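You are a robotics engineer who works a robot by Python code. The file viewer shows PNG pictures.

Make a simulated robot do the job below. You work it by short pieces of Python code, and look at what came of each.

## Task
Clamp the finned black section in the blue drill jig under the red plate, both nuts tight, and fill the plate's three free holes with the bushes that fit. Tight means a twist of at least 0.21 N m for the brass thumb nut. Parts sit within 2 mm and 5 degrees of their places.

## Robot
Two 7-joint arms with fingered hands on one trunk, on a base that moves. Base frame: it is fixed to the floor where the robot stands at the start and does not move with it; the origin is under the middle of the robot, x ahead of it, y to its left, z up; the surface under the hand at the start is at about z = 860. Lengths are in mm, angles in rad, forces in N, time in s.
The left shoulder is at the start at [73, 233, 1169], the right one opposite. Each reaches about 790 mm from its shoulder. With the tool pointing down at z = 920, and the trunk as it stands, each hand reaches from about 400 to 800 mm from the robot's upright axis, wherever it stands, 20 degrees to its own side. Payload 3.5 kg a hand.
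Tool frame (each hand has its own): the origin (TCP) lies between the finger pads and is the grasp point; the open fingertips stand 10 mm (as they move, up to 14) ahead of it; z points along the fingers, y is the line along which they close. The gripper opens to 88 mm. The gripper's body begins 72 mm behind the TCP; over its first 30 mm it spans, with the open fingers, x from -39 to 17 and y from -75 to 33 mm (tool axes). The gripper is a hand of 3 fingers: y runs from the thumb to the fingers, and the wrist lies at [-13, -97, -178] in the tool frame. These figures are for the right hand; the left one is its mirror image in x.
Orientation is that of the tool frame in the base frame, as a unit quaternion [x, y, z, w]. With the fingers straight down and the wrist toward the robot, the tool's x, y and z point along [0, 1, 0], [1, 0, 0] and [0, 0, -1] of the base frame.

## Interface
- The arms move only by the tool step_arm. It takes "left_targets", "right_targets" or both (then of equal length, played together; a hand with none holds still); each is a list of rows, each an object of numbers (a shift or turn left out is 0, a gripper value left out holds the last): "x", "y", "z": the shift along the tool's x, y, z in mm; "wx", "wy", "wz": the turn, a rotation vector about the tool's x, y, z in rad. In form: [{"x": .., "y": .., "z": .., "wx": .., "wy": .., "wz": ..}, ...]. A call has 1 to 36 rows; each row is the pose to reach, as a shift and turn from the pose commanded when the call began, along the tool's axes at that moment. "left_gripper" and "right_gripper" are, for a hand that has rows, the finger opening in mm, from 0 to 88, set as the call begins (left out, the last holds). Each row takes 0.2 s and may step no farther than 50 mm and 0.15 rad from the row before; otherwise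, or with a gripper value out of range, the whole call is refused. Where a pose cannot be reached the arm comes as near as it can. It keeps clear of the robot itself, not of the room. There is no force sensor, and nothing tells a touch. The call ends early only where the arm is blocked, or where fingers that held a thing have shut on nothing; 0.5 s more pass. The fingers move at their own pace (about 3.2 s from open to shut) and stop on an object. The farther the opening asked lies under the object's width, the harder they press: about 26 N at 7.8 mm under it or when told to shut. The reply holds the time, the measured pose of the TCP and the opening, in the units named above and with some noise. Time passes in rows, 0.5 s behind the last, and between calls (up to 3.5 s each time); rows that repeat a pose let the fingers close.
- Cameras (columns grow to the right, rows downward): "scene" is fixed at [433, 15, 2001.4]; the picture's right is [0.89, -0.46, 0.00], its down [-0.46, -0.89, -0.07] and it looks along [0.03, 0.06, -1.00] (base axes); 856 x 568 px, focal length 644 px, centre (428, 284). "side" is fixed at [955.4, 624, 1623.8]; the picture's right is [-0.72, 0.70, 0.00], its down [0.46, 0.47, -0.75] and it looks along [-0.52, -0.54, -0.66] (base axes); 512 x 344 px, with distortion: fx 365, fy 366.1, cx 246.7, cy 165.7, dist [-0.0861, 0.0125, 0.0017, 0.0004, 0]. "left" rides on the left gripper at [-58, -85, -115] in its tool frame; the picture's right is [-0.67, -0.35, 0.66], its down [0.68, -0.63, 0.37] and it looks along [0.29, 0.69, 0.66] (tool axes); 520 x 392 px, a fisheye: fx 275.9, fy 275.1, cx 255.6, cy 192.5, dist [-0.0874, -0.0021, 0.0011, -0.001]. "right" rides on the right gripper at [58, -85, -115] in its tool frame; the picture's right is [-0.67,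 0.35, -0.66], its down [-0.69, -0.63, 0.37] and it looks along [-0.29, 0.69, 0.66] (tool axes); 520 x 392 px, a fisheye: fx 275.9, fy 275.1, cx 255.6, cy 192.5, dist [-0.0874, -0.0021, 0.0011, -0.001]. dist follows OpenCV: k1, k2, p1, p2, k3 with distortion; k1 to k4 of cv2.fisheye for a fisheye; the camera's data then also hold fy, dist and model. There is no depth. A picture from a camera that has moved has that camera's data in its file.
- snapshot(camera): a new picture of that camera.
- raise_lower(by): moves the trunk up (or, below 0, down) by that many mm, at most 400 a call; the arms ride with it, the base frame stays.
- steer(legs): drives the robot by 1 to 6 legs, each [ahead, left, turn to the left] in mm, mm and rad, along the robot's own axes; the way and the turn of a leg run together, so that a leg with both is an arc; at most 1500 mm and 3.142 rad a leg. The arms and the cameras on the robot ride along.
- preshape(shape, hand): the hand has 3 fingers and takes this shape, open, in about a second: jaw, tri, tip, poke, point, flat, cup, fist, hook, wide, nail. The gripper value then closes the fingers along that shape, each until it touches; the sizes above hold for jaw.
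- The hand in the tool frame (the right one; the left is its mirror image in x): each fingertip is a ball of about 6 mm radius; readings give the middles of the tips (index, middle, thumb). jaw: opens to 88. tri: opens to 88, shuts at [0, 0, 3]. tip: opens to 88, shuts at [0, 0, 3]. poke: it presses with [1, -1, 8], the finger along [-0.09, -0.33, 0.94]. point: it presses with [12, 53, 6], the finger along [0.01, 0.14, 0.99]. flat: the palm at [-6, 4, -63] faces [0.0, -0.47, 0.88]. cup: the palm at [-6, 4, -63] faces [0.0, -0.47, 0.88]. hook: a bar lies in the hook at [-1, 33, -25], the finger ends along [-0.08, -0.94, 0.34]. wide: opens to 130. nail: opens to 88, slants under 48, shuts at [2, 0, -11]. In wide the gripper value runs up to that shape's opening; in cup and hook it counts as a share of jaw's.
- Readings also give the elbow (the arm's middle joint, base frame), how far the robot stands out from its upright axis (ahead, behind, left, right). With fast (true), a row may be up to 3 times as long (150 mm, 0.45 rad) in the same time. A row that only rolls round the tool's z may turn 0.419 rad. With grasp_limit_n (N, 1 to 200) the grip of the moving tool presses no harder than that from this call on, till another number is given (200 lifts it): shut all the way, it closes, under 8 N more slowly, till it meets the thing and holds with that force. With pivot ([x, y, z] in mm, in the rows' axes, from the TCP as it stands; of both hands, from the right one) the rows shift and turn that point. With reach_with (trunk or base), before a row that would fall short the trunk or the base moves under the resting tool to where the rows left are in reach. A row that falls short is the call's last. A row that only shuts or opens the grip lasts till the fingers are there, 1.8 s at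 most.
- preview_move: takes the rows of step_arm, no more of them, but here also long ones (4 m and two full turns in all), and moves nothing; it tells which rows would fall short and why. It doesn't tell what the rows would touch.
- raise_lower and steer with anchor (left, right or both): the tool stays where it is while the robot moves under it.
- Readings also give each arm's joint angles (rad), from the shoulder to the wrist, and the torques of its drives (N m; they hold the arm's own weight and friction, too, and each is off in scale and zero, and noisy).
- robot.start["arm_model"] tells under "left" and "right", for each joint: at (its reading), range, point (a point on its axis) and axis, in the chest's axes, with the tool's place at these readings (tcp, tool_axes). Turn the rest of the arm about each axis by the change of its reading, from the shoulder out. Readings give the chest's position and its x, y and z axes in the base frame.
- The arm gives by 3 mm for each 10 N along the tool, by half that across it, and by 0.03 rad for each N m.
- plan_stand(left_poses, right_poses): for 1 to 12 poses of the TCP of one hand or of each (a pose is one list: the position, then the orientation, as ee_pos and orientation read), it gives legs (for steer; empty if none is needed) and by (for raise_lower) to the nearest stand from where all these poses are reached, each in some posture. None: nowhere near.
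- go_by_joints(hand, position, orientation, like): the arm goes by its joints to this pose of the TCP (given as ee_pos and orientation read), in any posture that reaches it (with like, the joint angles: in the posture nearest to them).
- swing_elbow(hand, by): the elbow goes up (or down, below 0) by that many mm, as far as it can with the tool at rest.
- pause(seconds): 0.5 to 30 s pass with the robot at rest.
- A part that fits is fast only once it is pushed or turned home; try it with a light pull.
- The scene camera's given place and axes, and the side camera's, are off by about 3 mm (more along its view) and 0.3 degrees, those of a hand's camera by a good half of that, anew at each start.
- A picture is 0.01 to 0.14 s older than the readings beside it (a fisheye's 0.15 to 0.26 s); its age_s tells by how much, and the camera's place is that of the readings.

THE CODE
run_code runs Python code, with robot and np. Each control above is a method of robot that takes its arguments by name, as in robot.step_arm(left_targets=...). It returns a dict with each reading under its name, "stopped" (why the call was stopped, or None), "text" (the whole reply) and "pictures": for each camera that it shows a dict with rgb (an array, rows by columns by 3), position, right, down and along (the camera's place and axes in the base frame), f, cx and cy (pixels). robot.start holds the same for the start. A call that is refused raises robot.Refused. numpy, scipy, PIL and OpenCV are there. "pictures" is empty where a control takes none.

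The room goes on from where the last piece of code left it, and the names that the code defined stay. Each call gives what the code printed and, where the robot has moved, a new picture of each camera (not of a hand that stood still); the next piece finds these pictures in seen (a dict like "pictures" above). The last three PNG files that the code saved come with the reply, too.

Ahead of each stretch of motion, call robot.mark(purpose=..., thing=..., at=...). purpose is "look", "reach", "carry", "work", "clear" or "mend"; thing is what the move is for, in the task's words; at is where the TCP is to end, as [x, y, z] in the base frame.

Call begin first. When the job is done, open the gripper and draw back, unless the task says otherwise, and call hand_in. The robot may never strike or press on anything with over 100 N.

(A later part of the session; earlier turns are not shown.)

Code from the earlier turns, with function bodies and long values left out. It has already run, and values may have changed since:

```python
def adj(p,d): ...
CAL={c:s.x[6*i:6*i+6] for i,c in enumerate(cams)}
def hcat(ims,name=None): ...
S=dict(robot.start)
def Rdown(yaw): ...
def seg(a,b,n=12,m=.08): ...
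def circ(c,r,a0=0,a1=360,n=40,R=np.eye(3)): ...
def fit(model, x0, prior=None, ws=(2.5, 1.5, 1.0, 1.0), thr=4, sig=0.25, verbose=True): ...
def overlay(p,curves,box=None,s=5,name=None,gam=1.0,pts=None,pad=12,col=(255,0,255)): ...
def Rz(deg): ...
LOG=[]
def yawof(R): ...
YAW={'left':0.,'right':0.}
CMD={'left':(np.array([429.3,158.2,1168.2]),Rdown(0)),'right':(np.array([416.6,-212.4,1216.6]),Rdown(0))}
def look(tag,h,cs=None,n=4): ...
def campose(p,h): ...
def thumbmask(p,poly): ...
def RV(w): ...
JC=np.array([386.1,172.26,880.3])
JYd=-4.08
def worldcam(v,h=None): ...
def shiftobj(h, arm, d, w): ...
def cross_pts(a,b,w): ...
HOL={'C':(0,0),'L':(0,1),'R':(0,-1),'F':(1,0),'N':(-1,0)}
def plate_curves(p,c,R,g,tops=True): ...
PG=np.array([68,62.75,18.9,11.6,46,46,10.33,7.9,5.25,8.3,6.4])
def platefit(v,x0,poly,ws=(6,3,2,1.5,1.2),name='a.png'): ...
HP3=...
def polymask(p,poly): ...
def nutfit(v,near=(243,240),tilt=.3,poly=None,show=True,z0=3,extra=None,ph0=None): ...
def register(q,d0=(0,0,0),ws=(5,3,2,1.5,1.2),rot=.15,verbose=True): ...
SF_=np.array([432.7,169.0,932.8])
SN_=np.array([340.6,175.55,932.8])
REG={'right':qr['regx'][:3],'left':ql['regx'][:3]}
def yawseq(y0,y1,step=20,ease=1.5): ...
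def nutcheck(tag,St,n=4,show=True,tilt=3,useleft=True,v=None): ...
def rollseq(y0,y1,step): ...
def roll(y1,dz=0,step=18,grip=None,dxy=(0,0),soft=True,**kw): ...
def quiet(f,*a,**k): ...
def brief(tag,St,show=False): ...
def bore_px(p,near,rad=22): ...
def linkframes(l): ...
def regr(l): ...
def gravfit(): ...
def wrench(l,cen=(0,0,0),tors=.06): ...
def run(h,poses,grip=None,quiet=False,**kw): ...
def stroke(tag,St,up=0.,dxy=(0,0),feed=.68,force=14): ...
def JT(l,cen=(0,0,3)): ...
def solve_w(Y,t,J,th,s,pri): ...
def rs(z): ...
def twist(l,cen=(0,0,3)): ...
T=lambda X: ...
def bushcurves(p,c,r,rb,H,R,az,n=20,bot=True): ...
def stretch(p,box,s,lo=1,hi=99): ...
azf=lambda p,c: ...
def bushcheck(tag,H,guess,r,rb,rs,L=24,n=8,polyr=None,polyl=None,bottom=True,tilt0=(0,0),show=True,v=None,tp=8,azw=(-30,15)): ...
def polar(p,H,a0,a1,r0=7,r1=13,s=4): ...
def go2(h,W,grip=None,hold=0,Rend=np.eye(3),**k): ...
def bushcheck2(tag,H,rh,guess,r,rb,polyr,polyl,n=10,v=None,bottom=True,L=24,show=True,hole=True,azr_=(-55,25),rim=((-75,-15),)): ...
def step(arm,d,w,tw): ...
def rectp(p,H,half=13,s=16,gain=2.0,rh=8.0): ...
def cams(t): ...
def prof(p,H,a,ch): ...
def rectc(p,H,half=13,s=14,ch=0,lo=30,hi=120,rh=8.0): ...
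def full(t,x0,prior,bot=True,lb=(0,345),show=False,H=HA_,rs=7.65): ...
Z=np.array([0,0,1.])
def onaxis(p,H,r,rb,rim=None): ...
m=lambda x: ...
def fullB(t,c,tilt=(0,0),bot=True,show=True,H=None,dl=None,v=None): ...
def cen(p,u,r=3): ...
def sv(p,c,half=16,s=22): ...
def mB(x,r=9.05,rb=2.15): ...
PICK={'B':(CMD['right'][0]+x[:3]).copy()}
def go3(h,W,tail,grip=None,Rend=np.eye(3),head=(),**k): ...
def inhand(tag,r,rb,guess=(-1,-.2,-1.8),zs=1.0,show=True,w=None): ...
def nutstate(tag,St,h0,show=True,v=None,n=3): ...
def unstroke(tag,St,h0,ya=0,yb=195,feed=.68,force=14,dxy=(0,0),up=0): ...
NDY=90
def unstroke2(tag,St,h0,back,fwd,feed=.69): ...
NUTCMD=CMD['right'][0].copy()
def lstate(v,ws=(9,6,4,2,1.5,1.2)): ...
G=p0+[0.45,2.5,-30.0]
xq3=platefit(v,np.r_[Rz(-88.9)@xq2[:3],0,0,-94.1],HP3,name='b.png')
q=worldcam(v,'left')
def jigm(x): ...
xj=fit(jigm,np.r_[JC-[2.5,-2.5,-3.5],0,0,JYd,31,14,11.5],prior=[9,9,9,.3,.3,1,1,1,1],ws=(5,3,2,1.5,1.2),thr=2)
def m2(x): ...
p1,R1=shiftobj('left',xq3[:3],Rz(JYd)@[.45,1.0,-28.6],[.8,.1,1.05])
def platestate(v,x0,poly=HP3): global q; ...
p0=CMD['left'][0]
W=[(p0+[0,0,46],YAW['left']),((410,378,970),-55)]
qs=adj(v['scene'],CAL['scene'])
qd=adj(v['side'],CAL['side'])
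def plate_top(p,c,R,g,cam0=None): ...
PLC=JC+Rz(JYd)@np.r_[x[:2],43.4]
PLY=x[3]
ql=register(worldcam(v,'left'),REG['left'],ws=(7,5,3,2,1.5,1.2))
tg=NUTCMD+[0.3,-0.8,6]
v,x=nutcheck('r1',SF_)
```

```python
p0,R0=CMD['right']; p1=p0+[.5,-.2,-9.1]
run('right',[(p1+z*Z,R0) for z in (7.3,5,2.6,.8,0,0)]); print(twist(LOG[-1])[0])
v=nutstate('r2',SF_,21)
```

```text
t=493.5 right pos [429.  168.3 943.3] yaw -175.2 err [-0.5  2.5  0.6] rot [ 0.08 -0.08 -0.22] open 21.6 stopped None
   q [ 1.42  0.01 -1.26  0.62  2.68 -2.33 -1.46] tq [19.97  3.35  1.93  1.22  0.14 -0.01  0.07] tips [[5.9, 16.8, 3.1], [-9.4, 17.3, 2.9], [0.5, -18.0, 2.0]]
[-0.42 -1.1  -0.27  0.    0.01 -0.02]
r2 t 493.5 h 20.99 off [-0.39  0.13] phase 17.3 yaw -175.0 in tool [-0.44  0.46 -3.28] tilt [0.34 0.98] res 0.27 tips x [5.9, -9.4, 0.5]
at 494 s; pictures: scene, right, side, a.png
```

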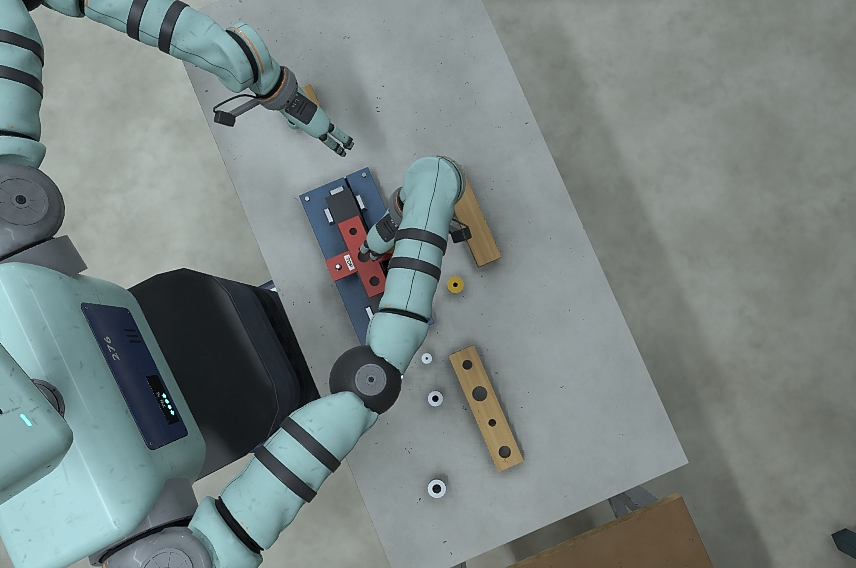

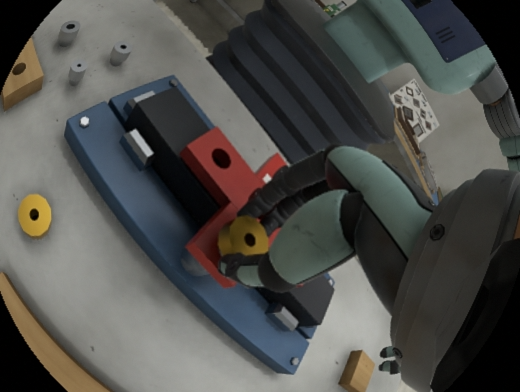

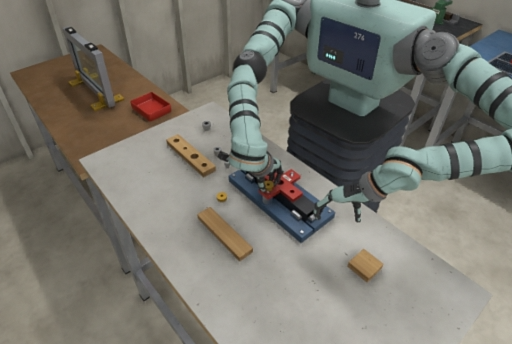

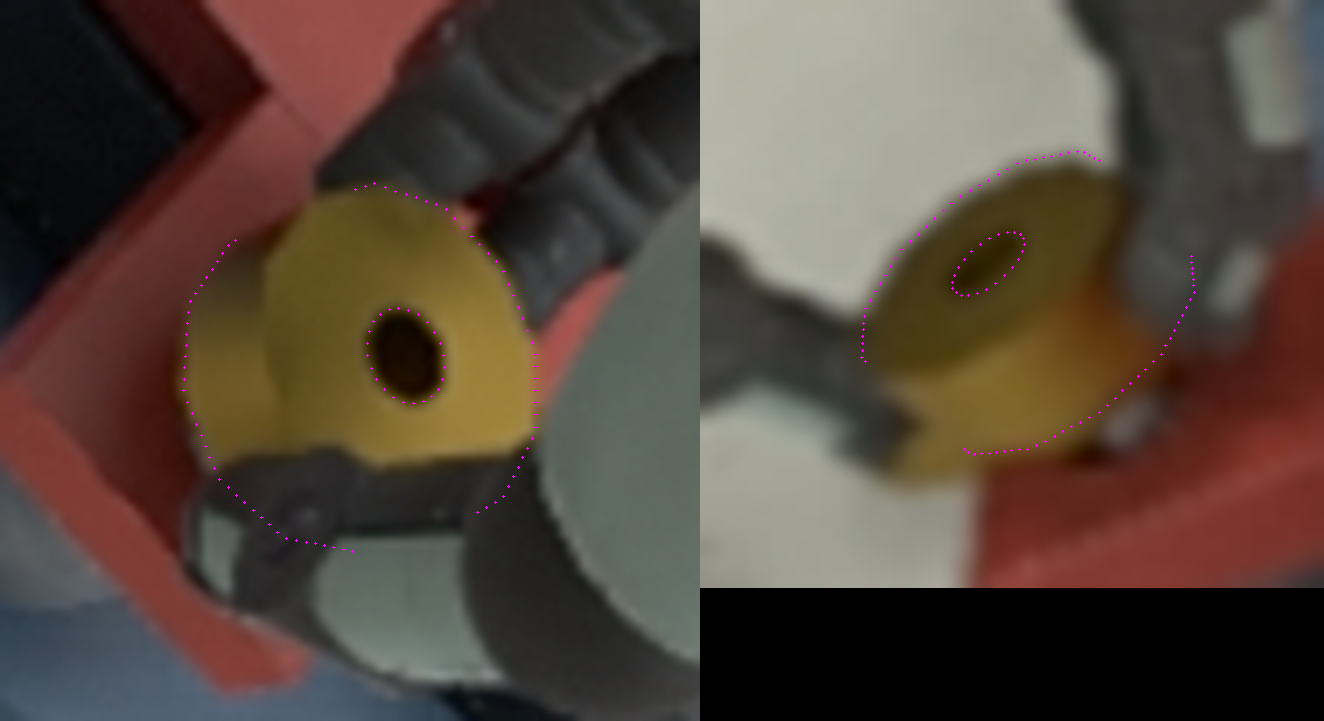

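```python
robot.mark(purpose='work',thing='far brass thumb nut',at=[429.3,167.5,938.5])
roll(-15,-1.3,step=14,dxy=(-.3,2.2)); print(twist(LOG[-1])[0])
v=nutstate('r3',SF_,20.3)
```

```text
t=497.3 right pos [430.3 171.  941.5] yaw -15.1 err [1.1 3.  0.1] rot [ 0.32 -0.04 -0.11] open 20.9 stopped None
   q [ 1.2   0.28 -1.31  1.71  1.31 -2.19  2.61] tq [16.75  0.79  3.63  1.58 -0.55 -0.32  0.18] tips [[5.9, 16.0, 3.2], [-9.2, 16.0, 4.7], [-0.9, -18.3, 3.1]]
[ 1.28  1.26  1.67 -0.   -0.01  0.08]
r3 t 497.3 h 20.06 off [ 0.15 -0.14] phase 2.9 yaw -13.9 in tool [-0.59 -0.12 -3.72] tilt [ 0.6  -0.36] res 0.27 tips x [5.9, -9.2, -0.9]
at 497 s; pictures: scene, right, side, a.png
```

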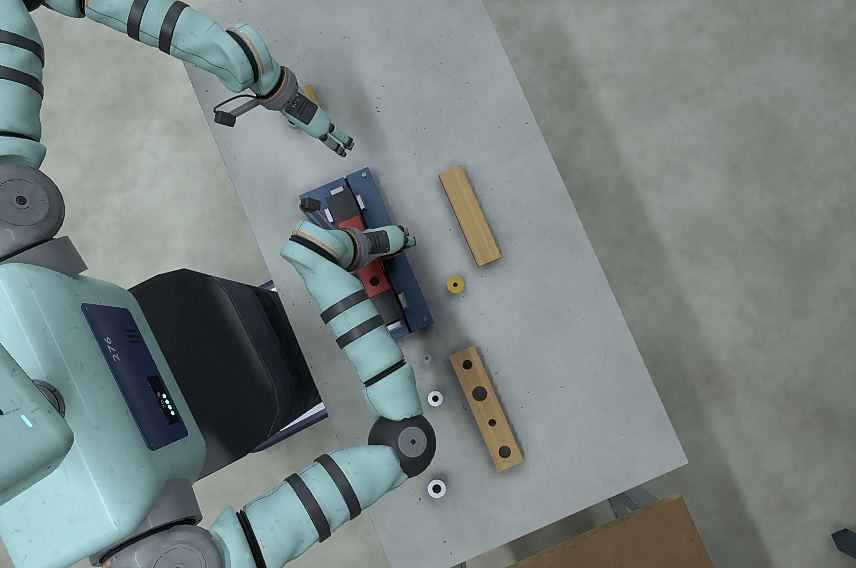

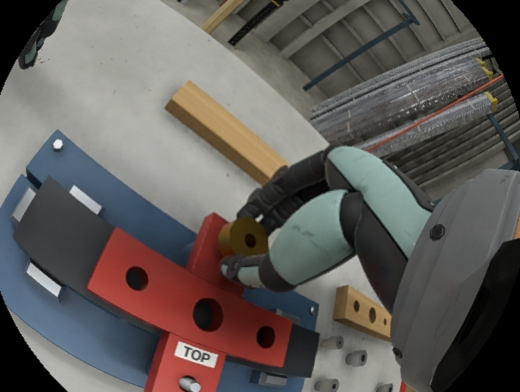

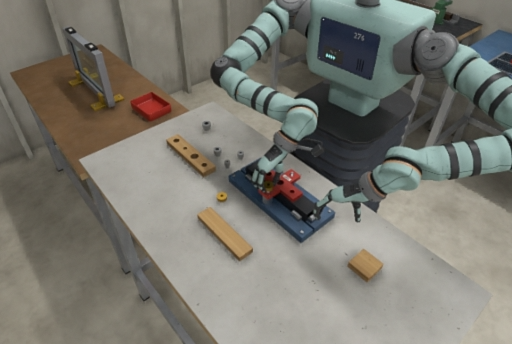

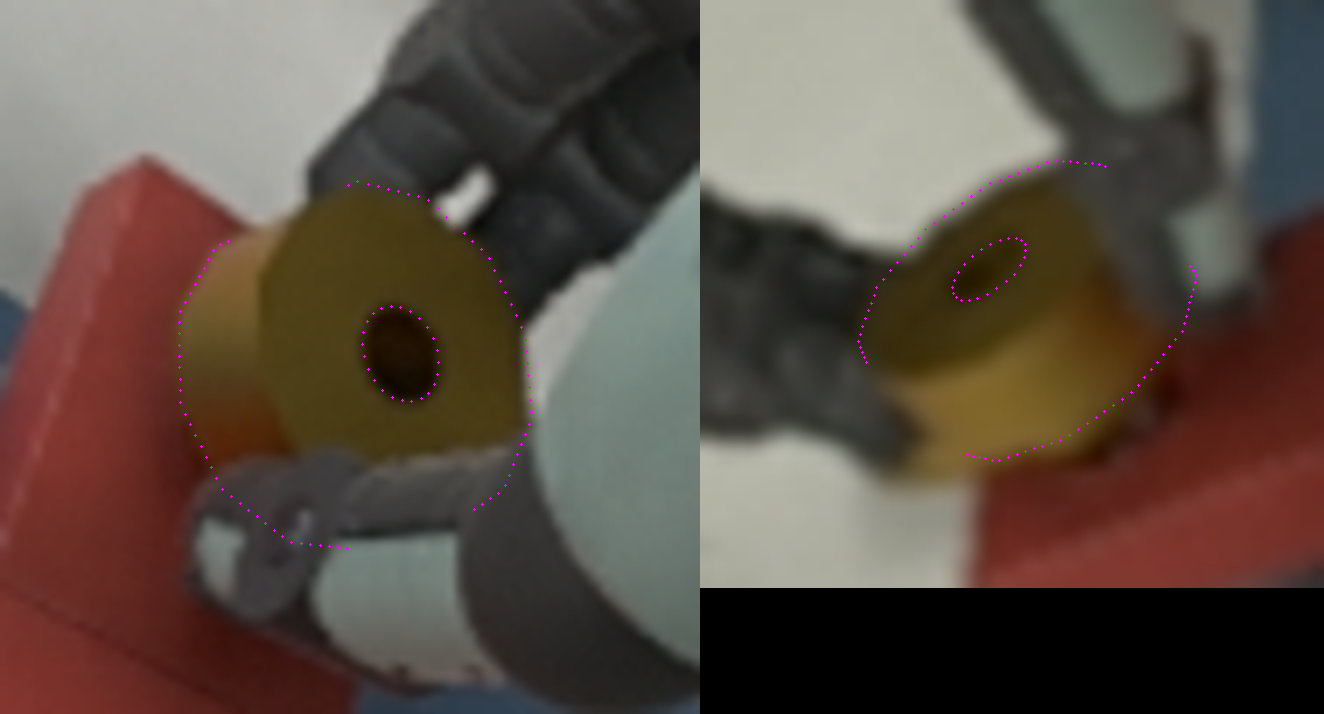

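```python
def stroke2(tag,St,h0,ya,yb,back=(0,0),fwd=(0,0),feed=.69,up=0):
    run('right',[CMD['right']],grip=37,quiet=True)
    roll(ya,up,step=22,quiet=True,dxy=back)
    v=nutstate(tag,St,h0,True)
    assert np.abs(v['nt'][:2]).max()<2.8 and -6<v['nt'][2]<-1
    run('right',[CMD['right']],grip=0,quiet=True,grasp_limit_n=14)
    roll(yb,-feed,step=21,quiet=True,soft=False,dxy=fwd)
    w_=twist(LOG[-1])[0]; print('   end: tips',S['right_fingertips'],w_); v['w']=w_
    return v
h=20.06; d_=np.array([0,1.2])
for i in range(5):
    v=stroke2('rf%d'%i,SF_,h,185,-15,-d_,d_,up=1.0 if i==0 else 0); h=v['hax']-.69
    if v['w'][5]>.17: break
```

```text
rf0 t 502.1 h 20.31 off [-0.29  0.04] phase 0.1 yaw -174.9 in tool [ 0.4   1.41 -3.58] tilt [0.39 1.39] res 0.27 tips x [5.6, -9.1, 0.6]
   end: tips [[5.0, 18.6, 3.2], [-10.4, 17.4, 4.6], [0.0, -16.6, 1.7]] [-4.06  0.45 -1.93 -0.01 -0.    0.15]
rf1 t 510.2 h 19.67 off [-0.4   0.21] phase 13.9 yaw -177.4 in tool [-0.53  0.54 -3.09] tilt [0.37 1.55] res 0.28 tips x [4.2, -8.6, 0.3]
   end: tips [[5.1, 16.4, 3.8], [-9.8, 16.1, 3.1], [-1.0, -16.4, 2.2]] [-1.66 -0.52 -0.76 -0.01 -0.01  0.01]
rf2 t 519.1 h 18.77 off [-0.32  0.18] phase 24.1 yaw -177.3 in tool [ 0.37  0.9  -3.62] tilt [0.56 1.62] res 0.25 tips x [5.1, -9.4, 0.1]
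   end: tips [[5.1, 16.8, 3.5], [-10.2, 15.5, 2.0], [-1.3, -17.2, 2.1]] [ 4.08  2.04 -0.52 -0.02 -0.    0.07]
rf3 t 528.4 h 18.32 off [-0.25  0.12] phase 14.1 yaw -174.9 in tool [ 0.21  0.55 -3.91] tilt [0.32 1.58] res 0.28 tips x [4.9, -9.1, 0.7]
   end: tips [[6.4, 16.1, 4.8], [-8.8, 15.7, 2.6], [0.2, -18.1, 2.0]] [-3.69 -3.4  -0.54  0.   -0.01 -0.03]
rf4 t 538.4 h 17.62 off [-0.15  0.09] phase 24.7 yaw -174.9 in tool [-0.2   1.25 -3.64] tilt [0.46 1.65] res 0.26 tips x [5.1, -8.8, 0.3]
   end: tips [[5.0, 17.3, 3.6], [-9.1, 15.0, 3.2], [0.6, -17.2, 2.0]] [-3.83 -3.06 -1.48  0.01 -0.01  0.06]
at 543 s; pictures: scene, right, side, a.png
```

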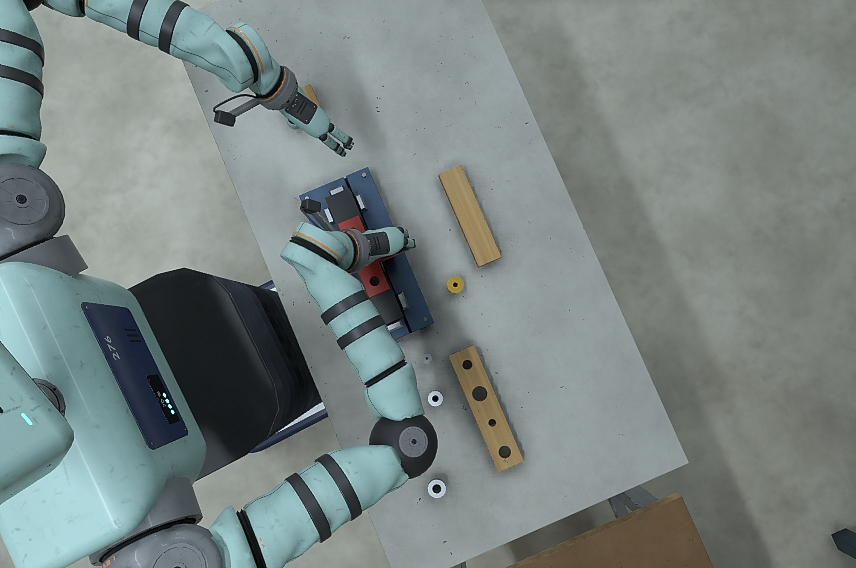

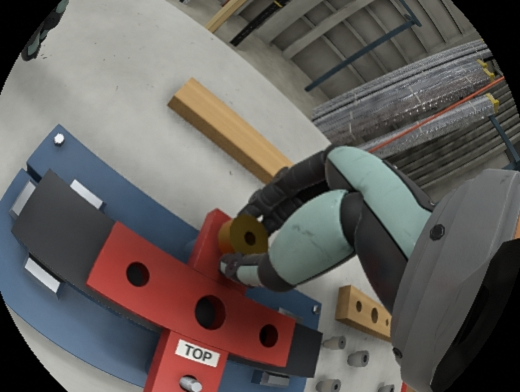

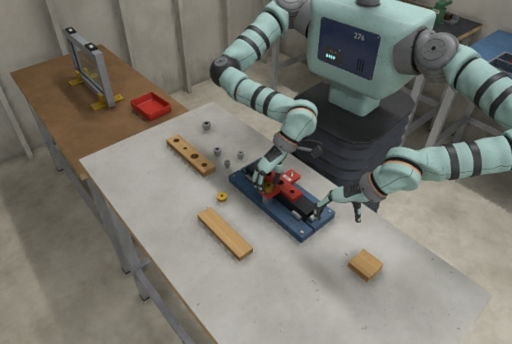

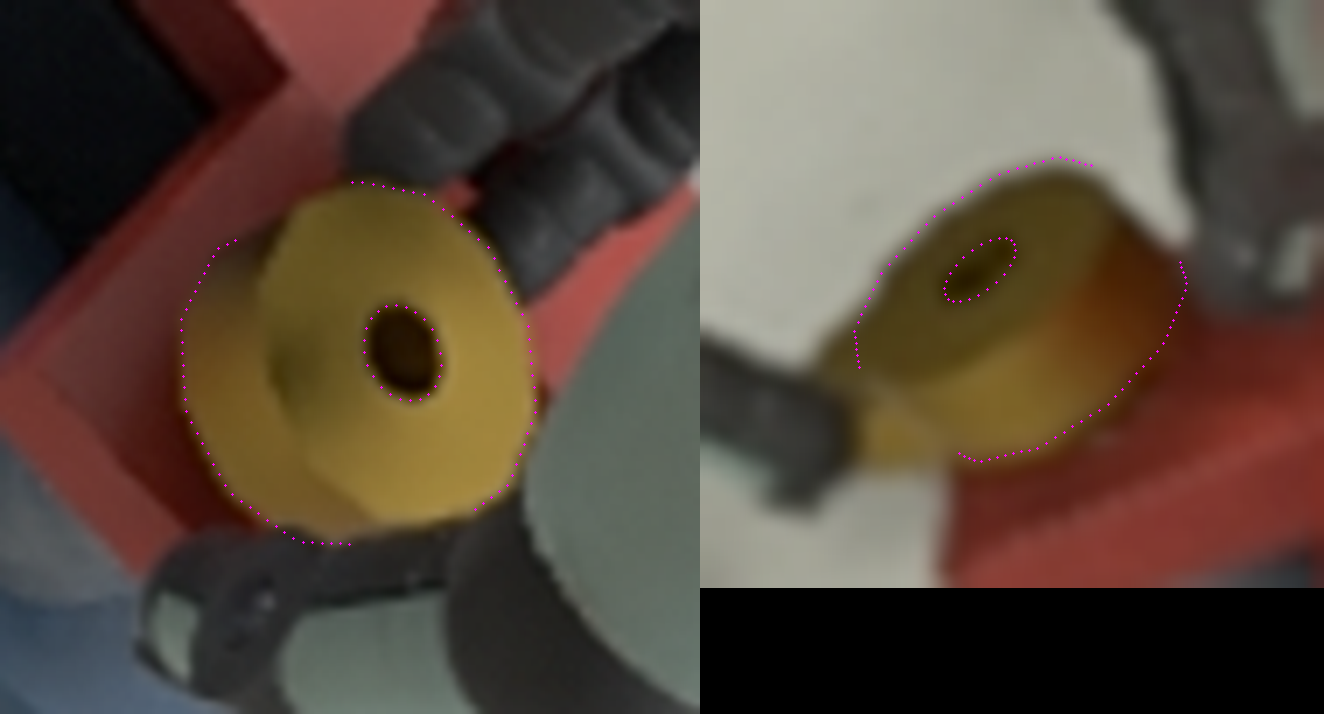

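```python
v=stroke2('rf5',SF_,h,185,-15,-d_,d_); h=v['hax']-.69
assert S['right_fingertips'][2][0]>-3
run('right',[CMD['right']],grip=37,quiet=True)
roll(185,.3,step=22,quiet=True,dxy=-d_)
v=nutstate('rf6',SF_,h)
run('right',[CMD['right']],grip=0,quiet=True,grasp_limit_n=18)
for y in (110,85,62,42,22,5):
    dy=YAW['right']-y; roll(y,-dy/290,step=16 if dy>40 else 9,quiet=True,soft=False,dxy=d_*dy/200); w_=twist(LOG[-1])[0]; print(y,S['right_fingertips'],w_)
    if S['right_fingertips'][2][0]<-3.0 or w_[5]>.17: break
v=nutstate('rf7',SF_,16)
```

```text
rf5 t 548.3 h 16.97 off [-0.24  0.06] phase 2.8 yaw -175.2 in tool [-0.09  0.22 -4.39] tilt [0.45 1.2 ] res 0.28 tips x [5.2, -9.8, 0.6]
   end: tips [[5.8, 16.5, 4.5], [-10.2, 15.7, 2.1], [1.9, -17.9, 2.4]] [-6.64 -3.58 -2.21 -0.   -0.    0.08]
rf6 t 557.4 h 16.18 off [-0.13  0.24] phase 9.1 yaw -174.9 in tool [-0.31  0.79 -4.31] tilt [0.33 1.31] res 0.26 tips x [4.8, -9.5, 1.3]
110 [[5.3, 16.9, 3.4], [-9.0, 16.0, 3.5], [-1.1, -17.2, 1.7]] [ 1.94 -0.67 -2.3  -0.01  0.   -0.03]
85 [[5.3, 16.9, 3.4], [-9.3, 15.6, 2.7], [-2.2, -17.0, 2.2]] [-1.54  0.48 -1.16  0.    0.01  0.16]
62 [[6.2, 17.0, 3.2], [-9.3, 15.6, 2.7], [-3.2, -17.3, 1.8]] [-1.51  2.29 -1.23 -0.   -0.    0.32]
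rf7 t 564.0 h 15.76 off [-0.04 -0.27] phase 26.7 yaw 65.2 in tool [ 0.17  1.15 -3.37] tilt [ 1.39 -0.4 ] res 0.28 tips x [6.2, -9.3, -3.2]
at 564 s; pictures: scene, right, side, a.png
```

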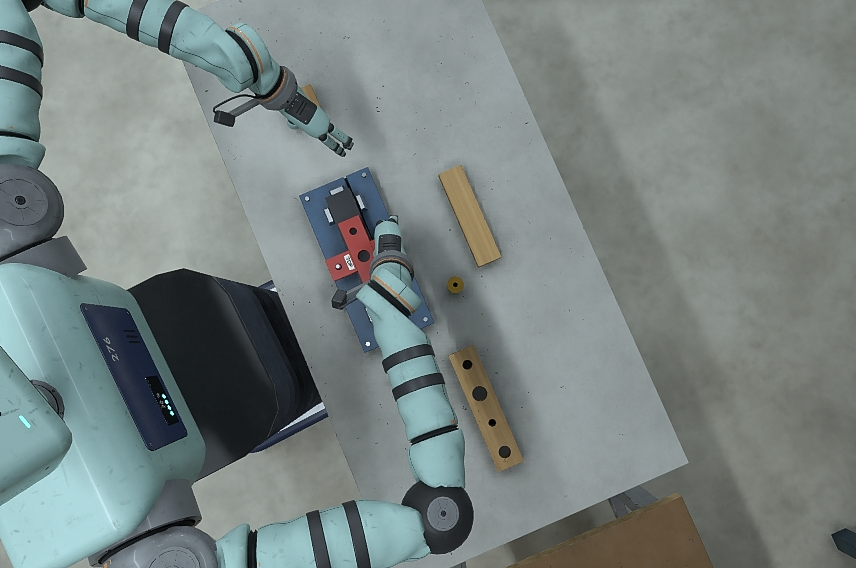

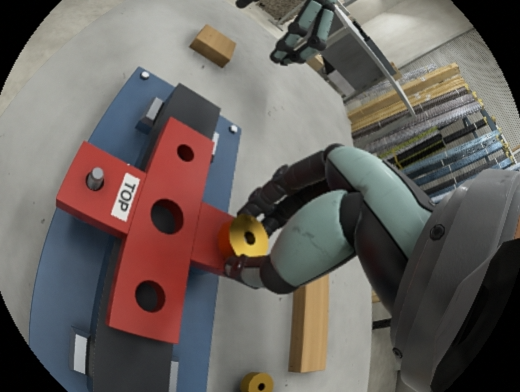

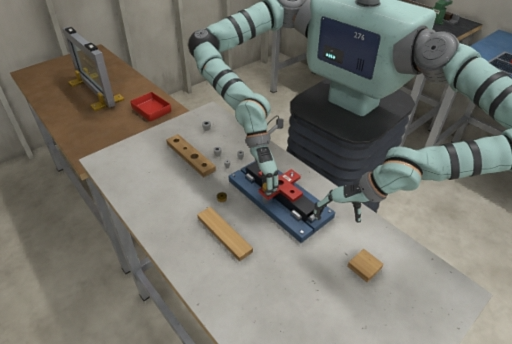

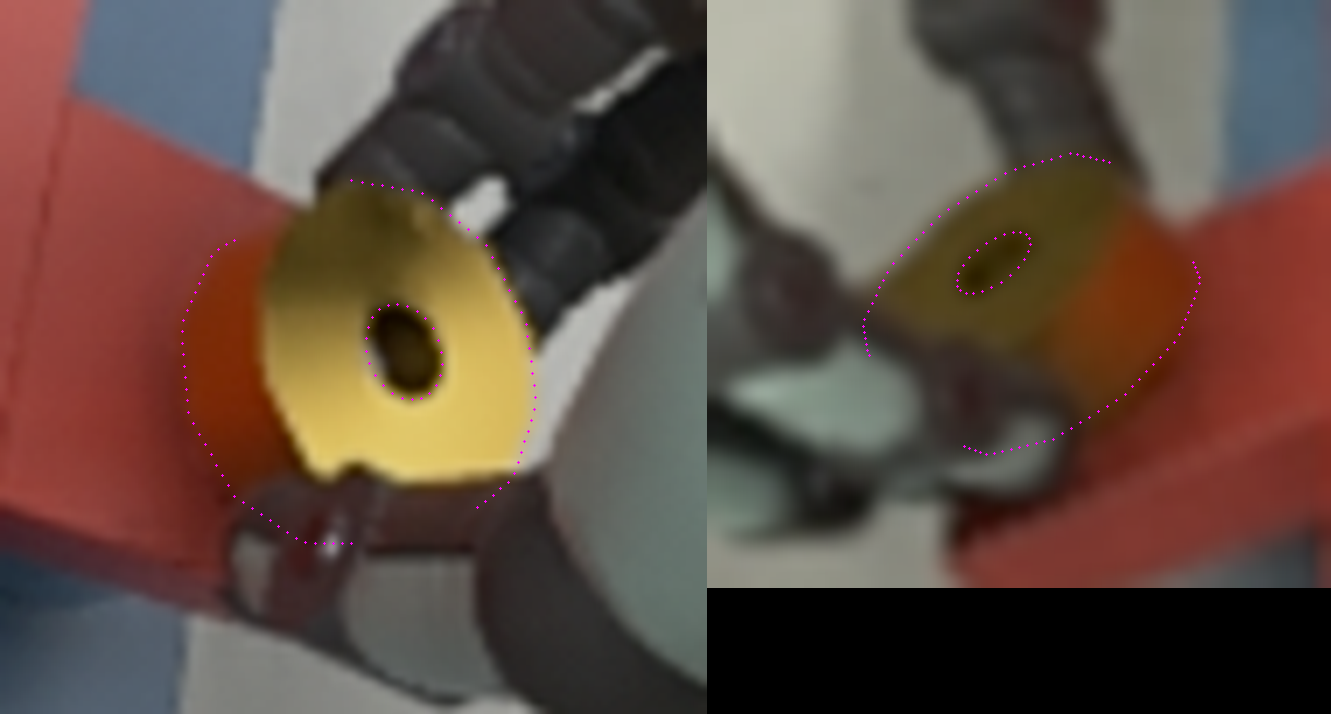

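```python
roll(50,0,step=6,quiet=True); print(S['right_fingertips'],twist(LOG[-1]))
v=nutstate('rf8',SF_,15.8)
```

```text
[[5.7, 15.6, 3.0], [-9.5, 16.7, 3.3], [5.2, -15.7, 2.1]] (array([-6.72,  0.66, -2.6 ,  0.  , -0.  ,  0.3 ]), np.float64(0.048), 0.9)
rf8 t 565.2 h 15.63 off [-0.03 -0.47] phase 18.2 yaw 50.7 in tool [-1.53  0.48 -3.07] tilt [ 1.15 -0.4 ] res 0.32 tips x [5.7, -9.5, 5.2]
at 565 s; pictures: scene, right, side, a.png
```

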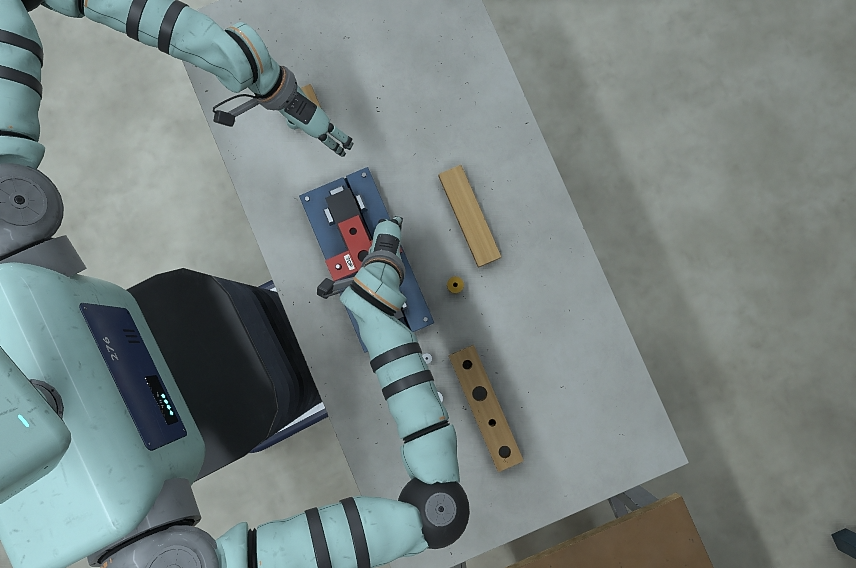

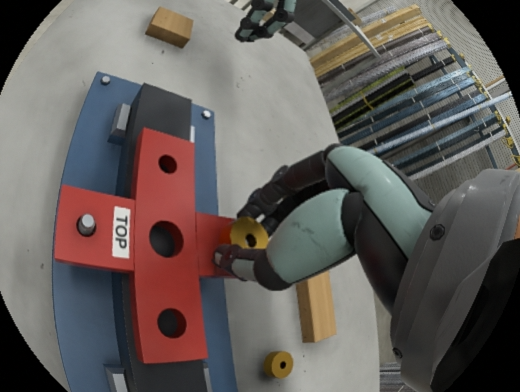

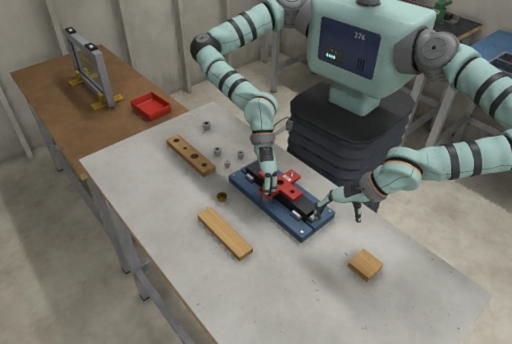

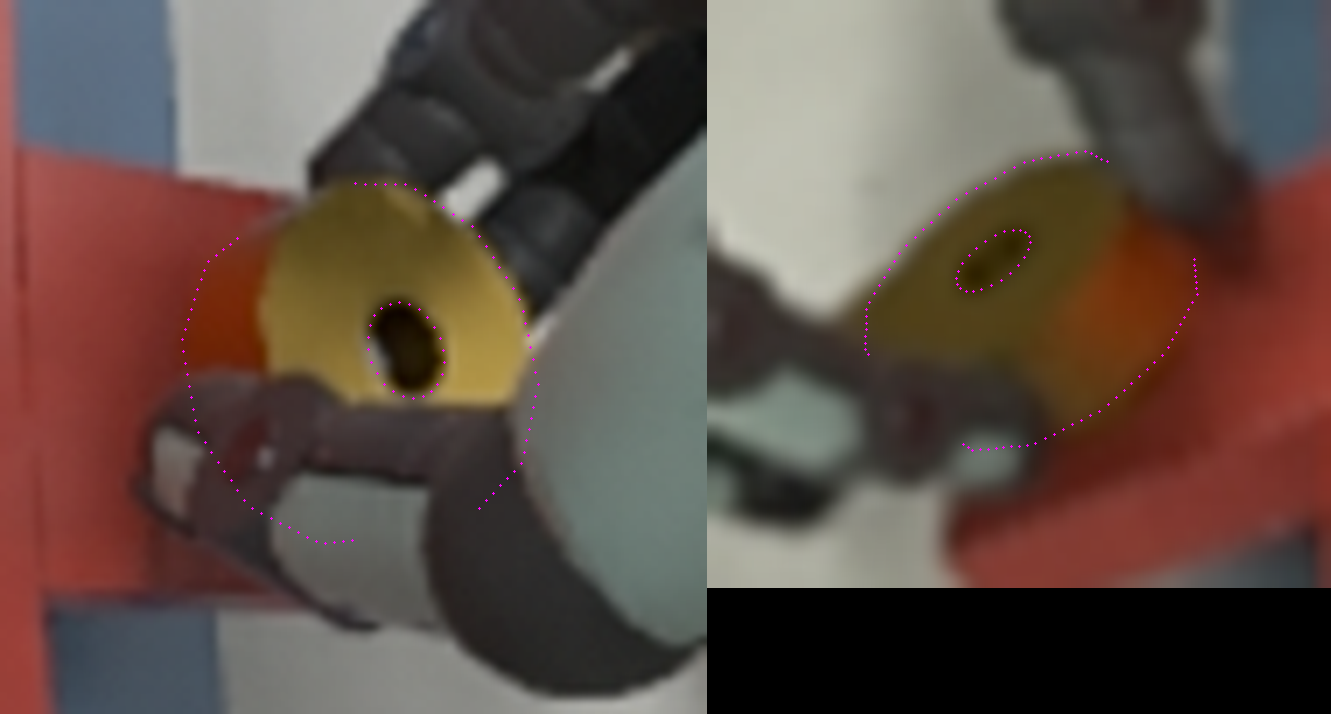

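```python
roll(36,0,step=6,quiet=True); print(S['right_fingertips'],twist(LOG[-1]))
v=nutstate('rf9',SF_,15.8)
```

```text
[[6.7, 14.5, 2.8], [-11.1, 17.2, 3.3], [-0.7, -16.7, 1.4]] (array([-8.65,  4.91, -0.5 , -0.01,  0.  ,  0.33]), np.float64(0.048), 2.1)
rf9 t 566.6 h 15.79 off [-0.07 -0.34] phase 17.5 yaw 37.3 in tool [-3.19  0.82 -3.12] tilt [1.28 0.  ] res 0.28 tips x [6.7, -11.1, -0.7]
at 567 s; pictures: scene, right, side, a.png
```

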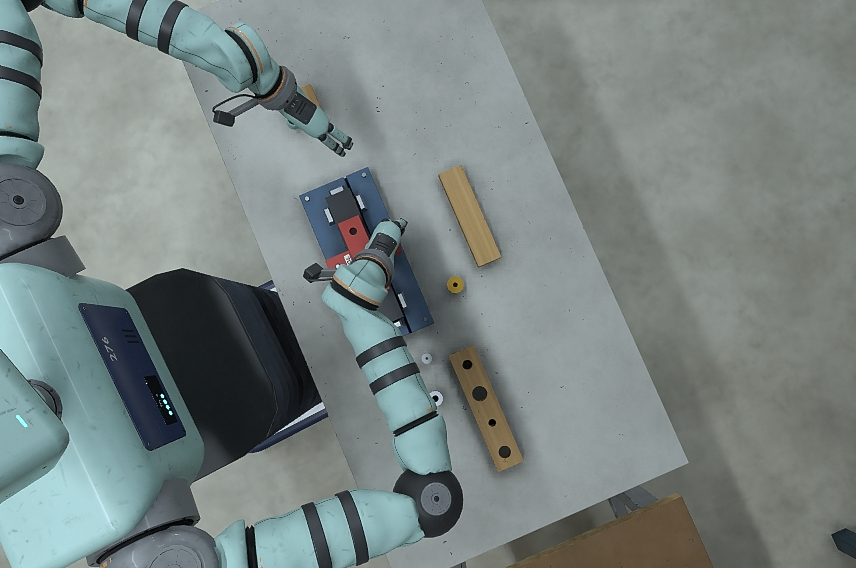

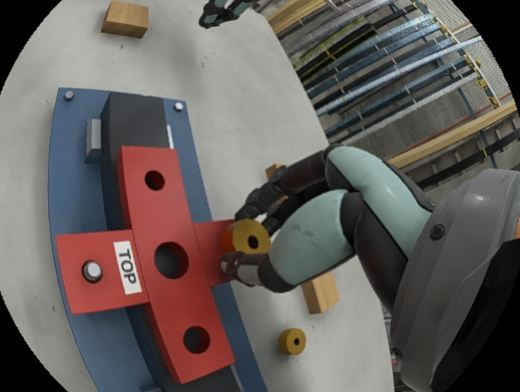

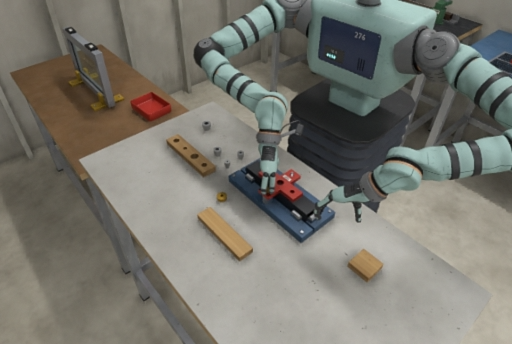

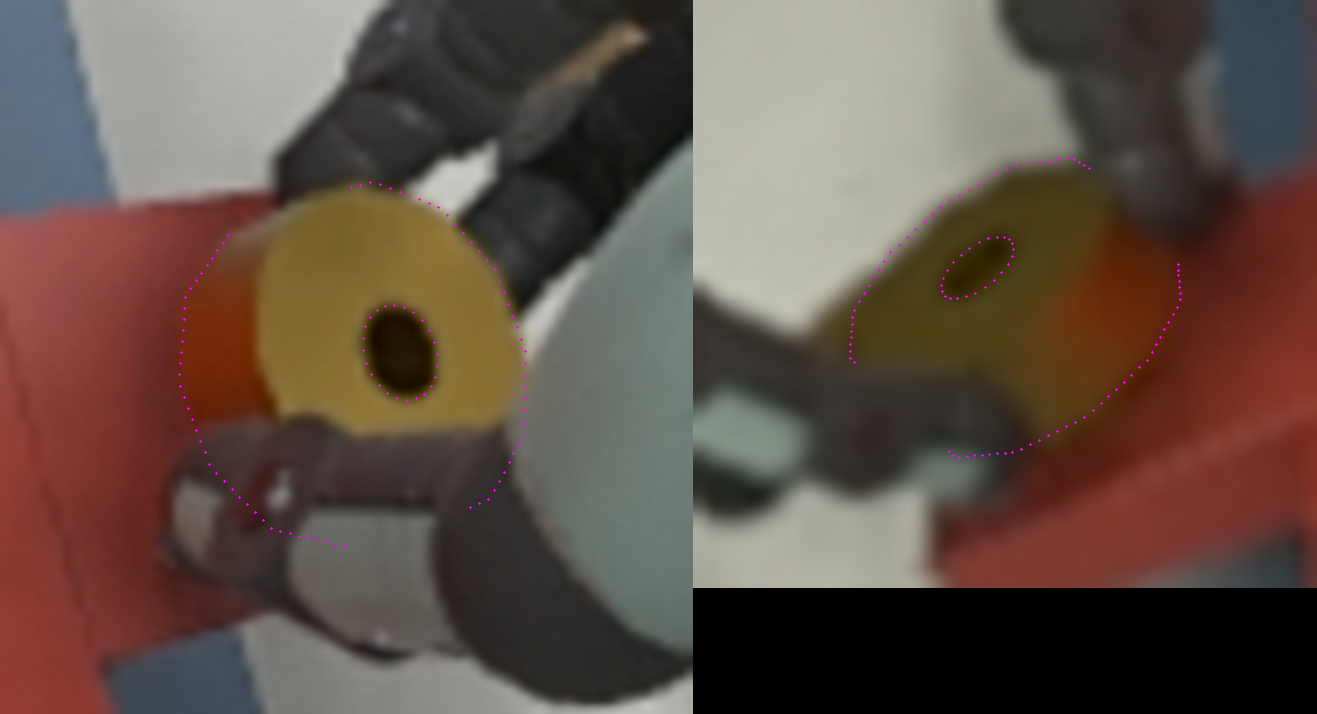

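```python
roll(25,0,step=6,quiet=True); print(S['right_fingertips'],twist(LOG[-1],(-3,1,3)))
v=nutstate('rf10',SF_,15.8,show=False)
robot.mark(purpose='clear',thing='far brass thumb nut',at=[429.,168.,975.])
run('right',[CMD['right']],grip=41); print(twist(LOG[-1]))
v=nutstate('rf11',SF_,15.8)
```

```text
[[7.0, 13.4, 3.3], [-10.0, 17.6, 3.1], [-3.0, -17.2, 1.9]] (array([-12.5 ,   4.38,  -0.92,  -0.01,  -0.  ,   0.36]), np.float64(0.049), 1.8)
rf10 t 567.8 h 15.50 off [ 0.14 -0.42] phase 21.0 yaw 26.2 in tool [-4.15  1.51 -2.77] tilt [ 1.23 -0.4 ] res 0.28 tips x [7.0, -10.0, -3.0]
t=569.2 right pos [431.1 168.5 938. ] yaw 25.0 err [ 1.9   0.96 -0.14] rot [-0.06 -0.1   0.  ] open 40.4 stopped None
   q [ 1.22  0.5  -1.39  1.85  1.01 -1.47  1.72] tq [16.61  3.23  4.11  2.07 -0.34 -0.16  0.13] tips [[4.5, 26.0, 3.6], [-9.6, 26.9, 3.3], [-0.3, -26.4, 2.2]]
(array([-0.31, -0.55, -0.5 , -0.  , -0.  ,  0.06]), np.float64(0.048), 0.7)
rf11 t 569.2 h 15.55 off [ 0.16 -0.41] phase 17.3 yaw 25.4 in tool [ 0.43  0.26 -3.19] tilt [ 0.87 -0.27] res 0.25 tips x [4.5, -9.6, -0.3]
at 569 s; pictures: scene, right, side, a.png
```

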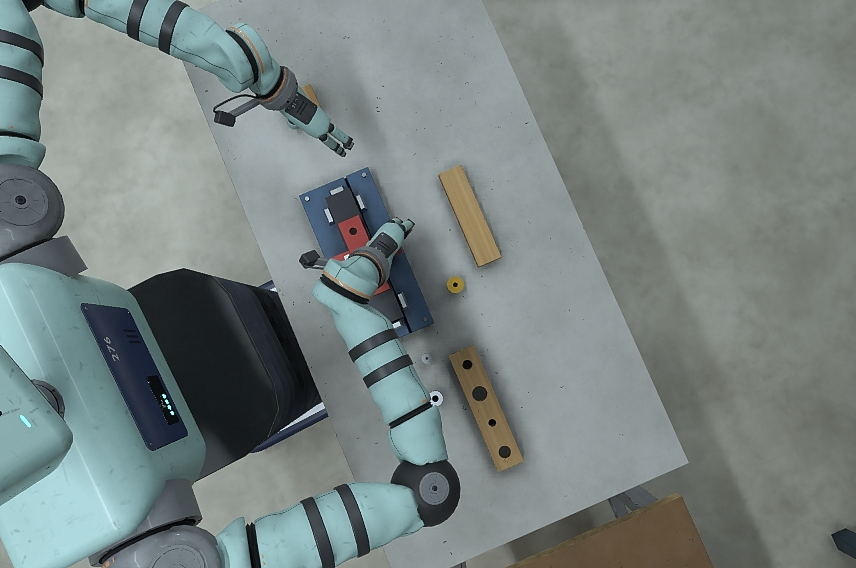

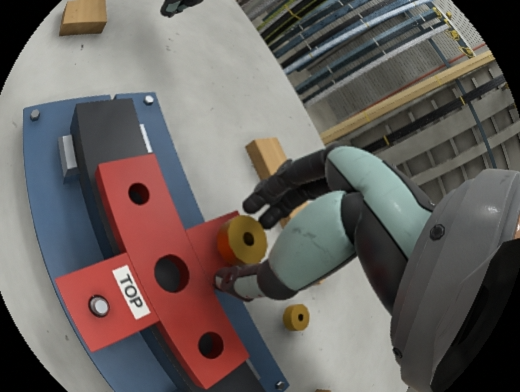

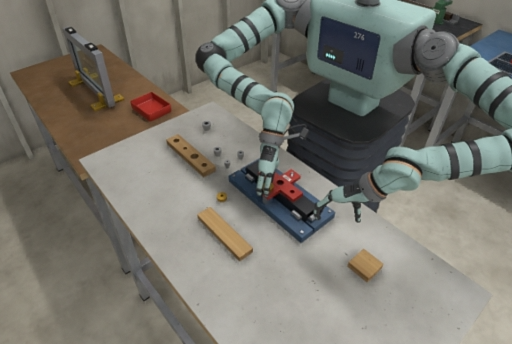

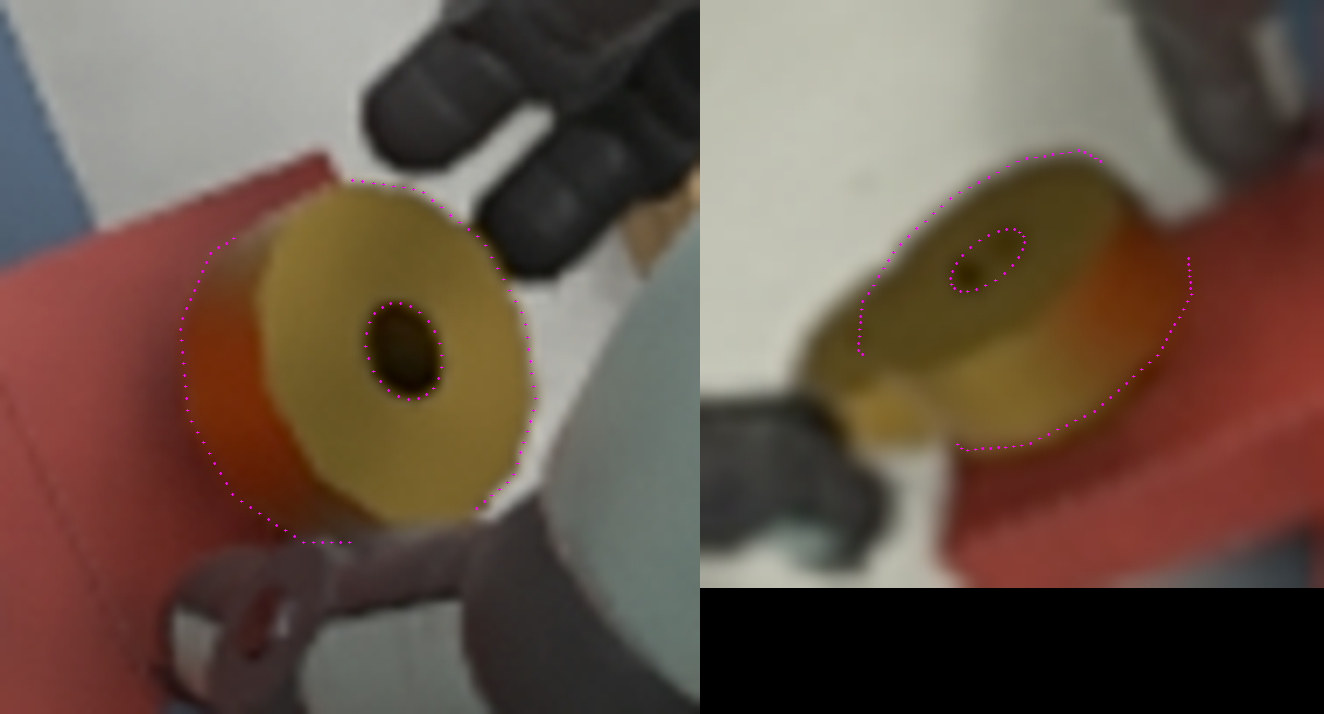

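```python
p0=CMD['right'][0]; tg=PICK['N']-Rdown(NDY)@np.array([-0.8,0.0,-4.0]); print(tg)
robot.mark(purpose='reach',thing='near brass thumb nut',at=[float(a) for a in tg])
W=[(p0+[0,0,36],25),(np.r_[tg[0]-5,tg[1]+8,965],80),(tg+[0,0,45],NDY),(tg+[0,0,16],NDY)]
go3('right',W,[-7*Z,-13*Z,-16*Z,-16*Z],wmax=8)
v=look('np1','right',['right']); x=nutfit(v,tilt=.3)
```

```text
[499.34  59.07 873.08]
t=572.6 right pos [500.1  60.2 873.7] yaw 89.7 err [0.76 1.13 0.62] rot [-0.   -0.11 -0.34] open 40.9 stopped None
   q [ 1.08  0.63 -1.24  1.24  2.09 -1.03 -0.74] tq [18.59  5.96  3.75  2.25  0.22  0.29  0.09] tips [[4.5, 26.0, 3.6], [-9.6, 26.9, 3.3], [-0.3, -26.4, 2.2]]
nut: rel [1.76 1.11 2.94] tool [-1.77  1.11 -2.94] phase 8.9 tilt [ 0.71 -0.11] world [501.73  61.   877.08] res 0.25
at 573 s; pictures: scene, right, side, a.png
```

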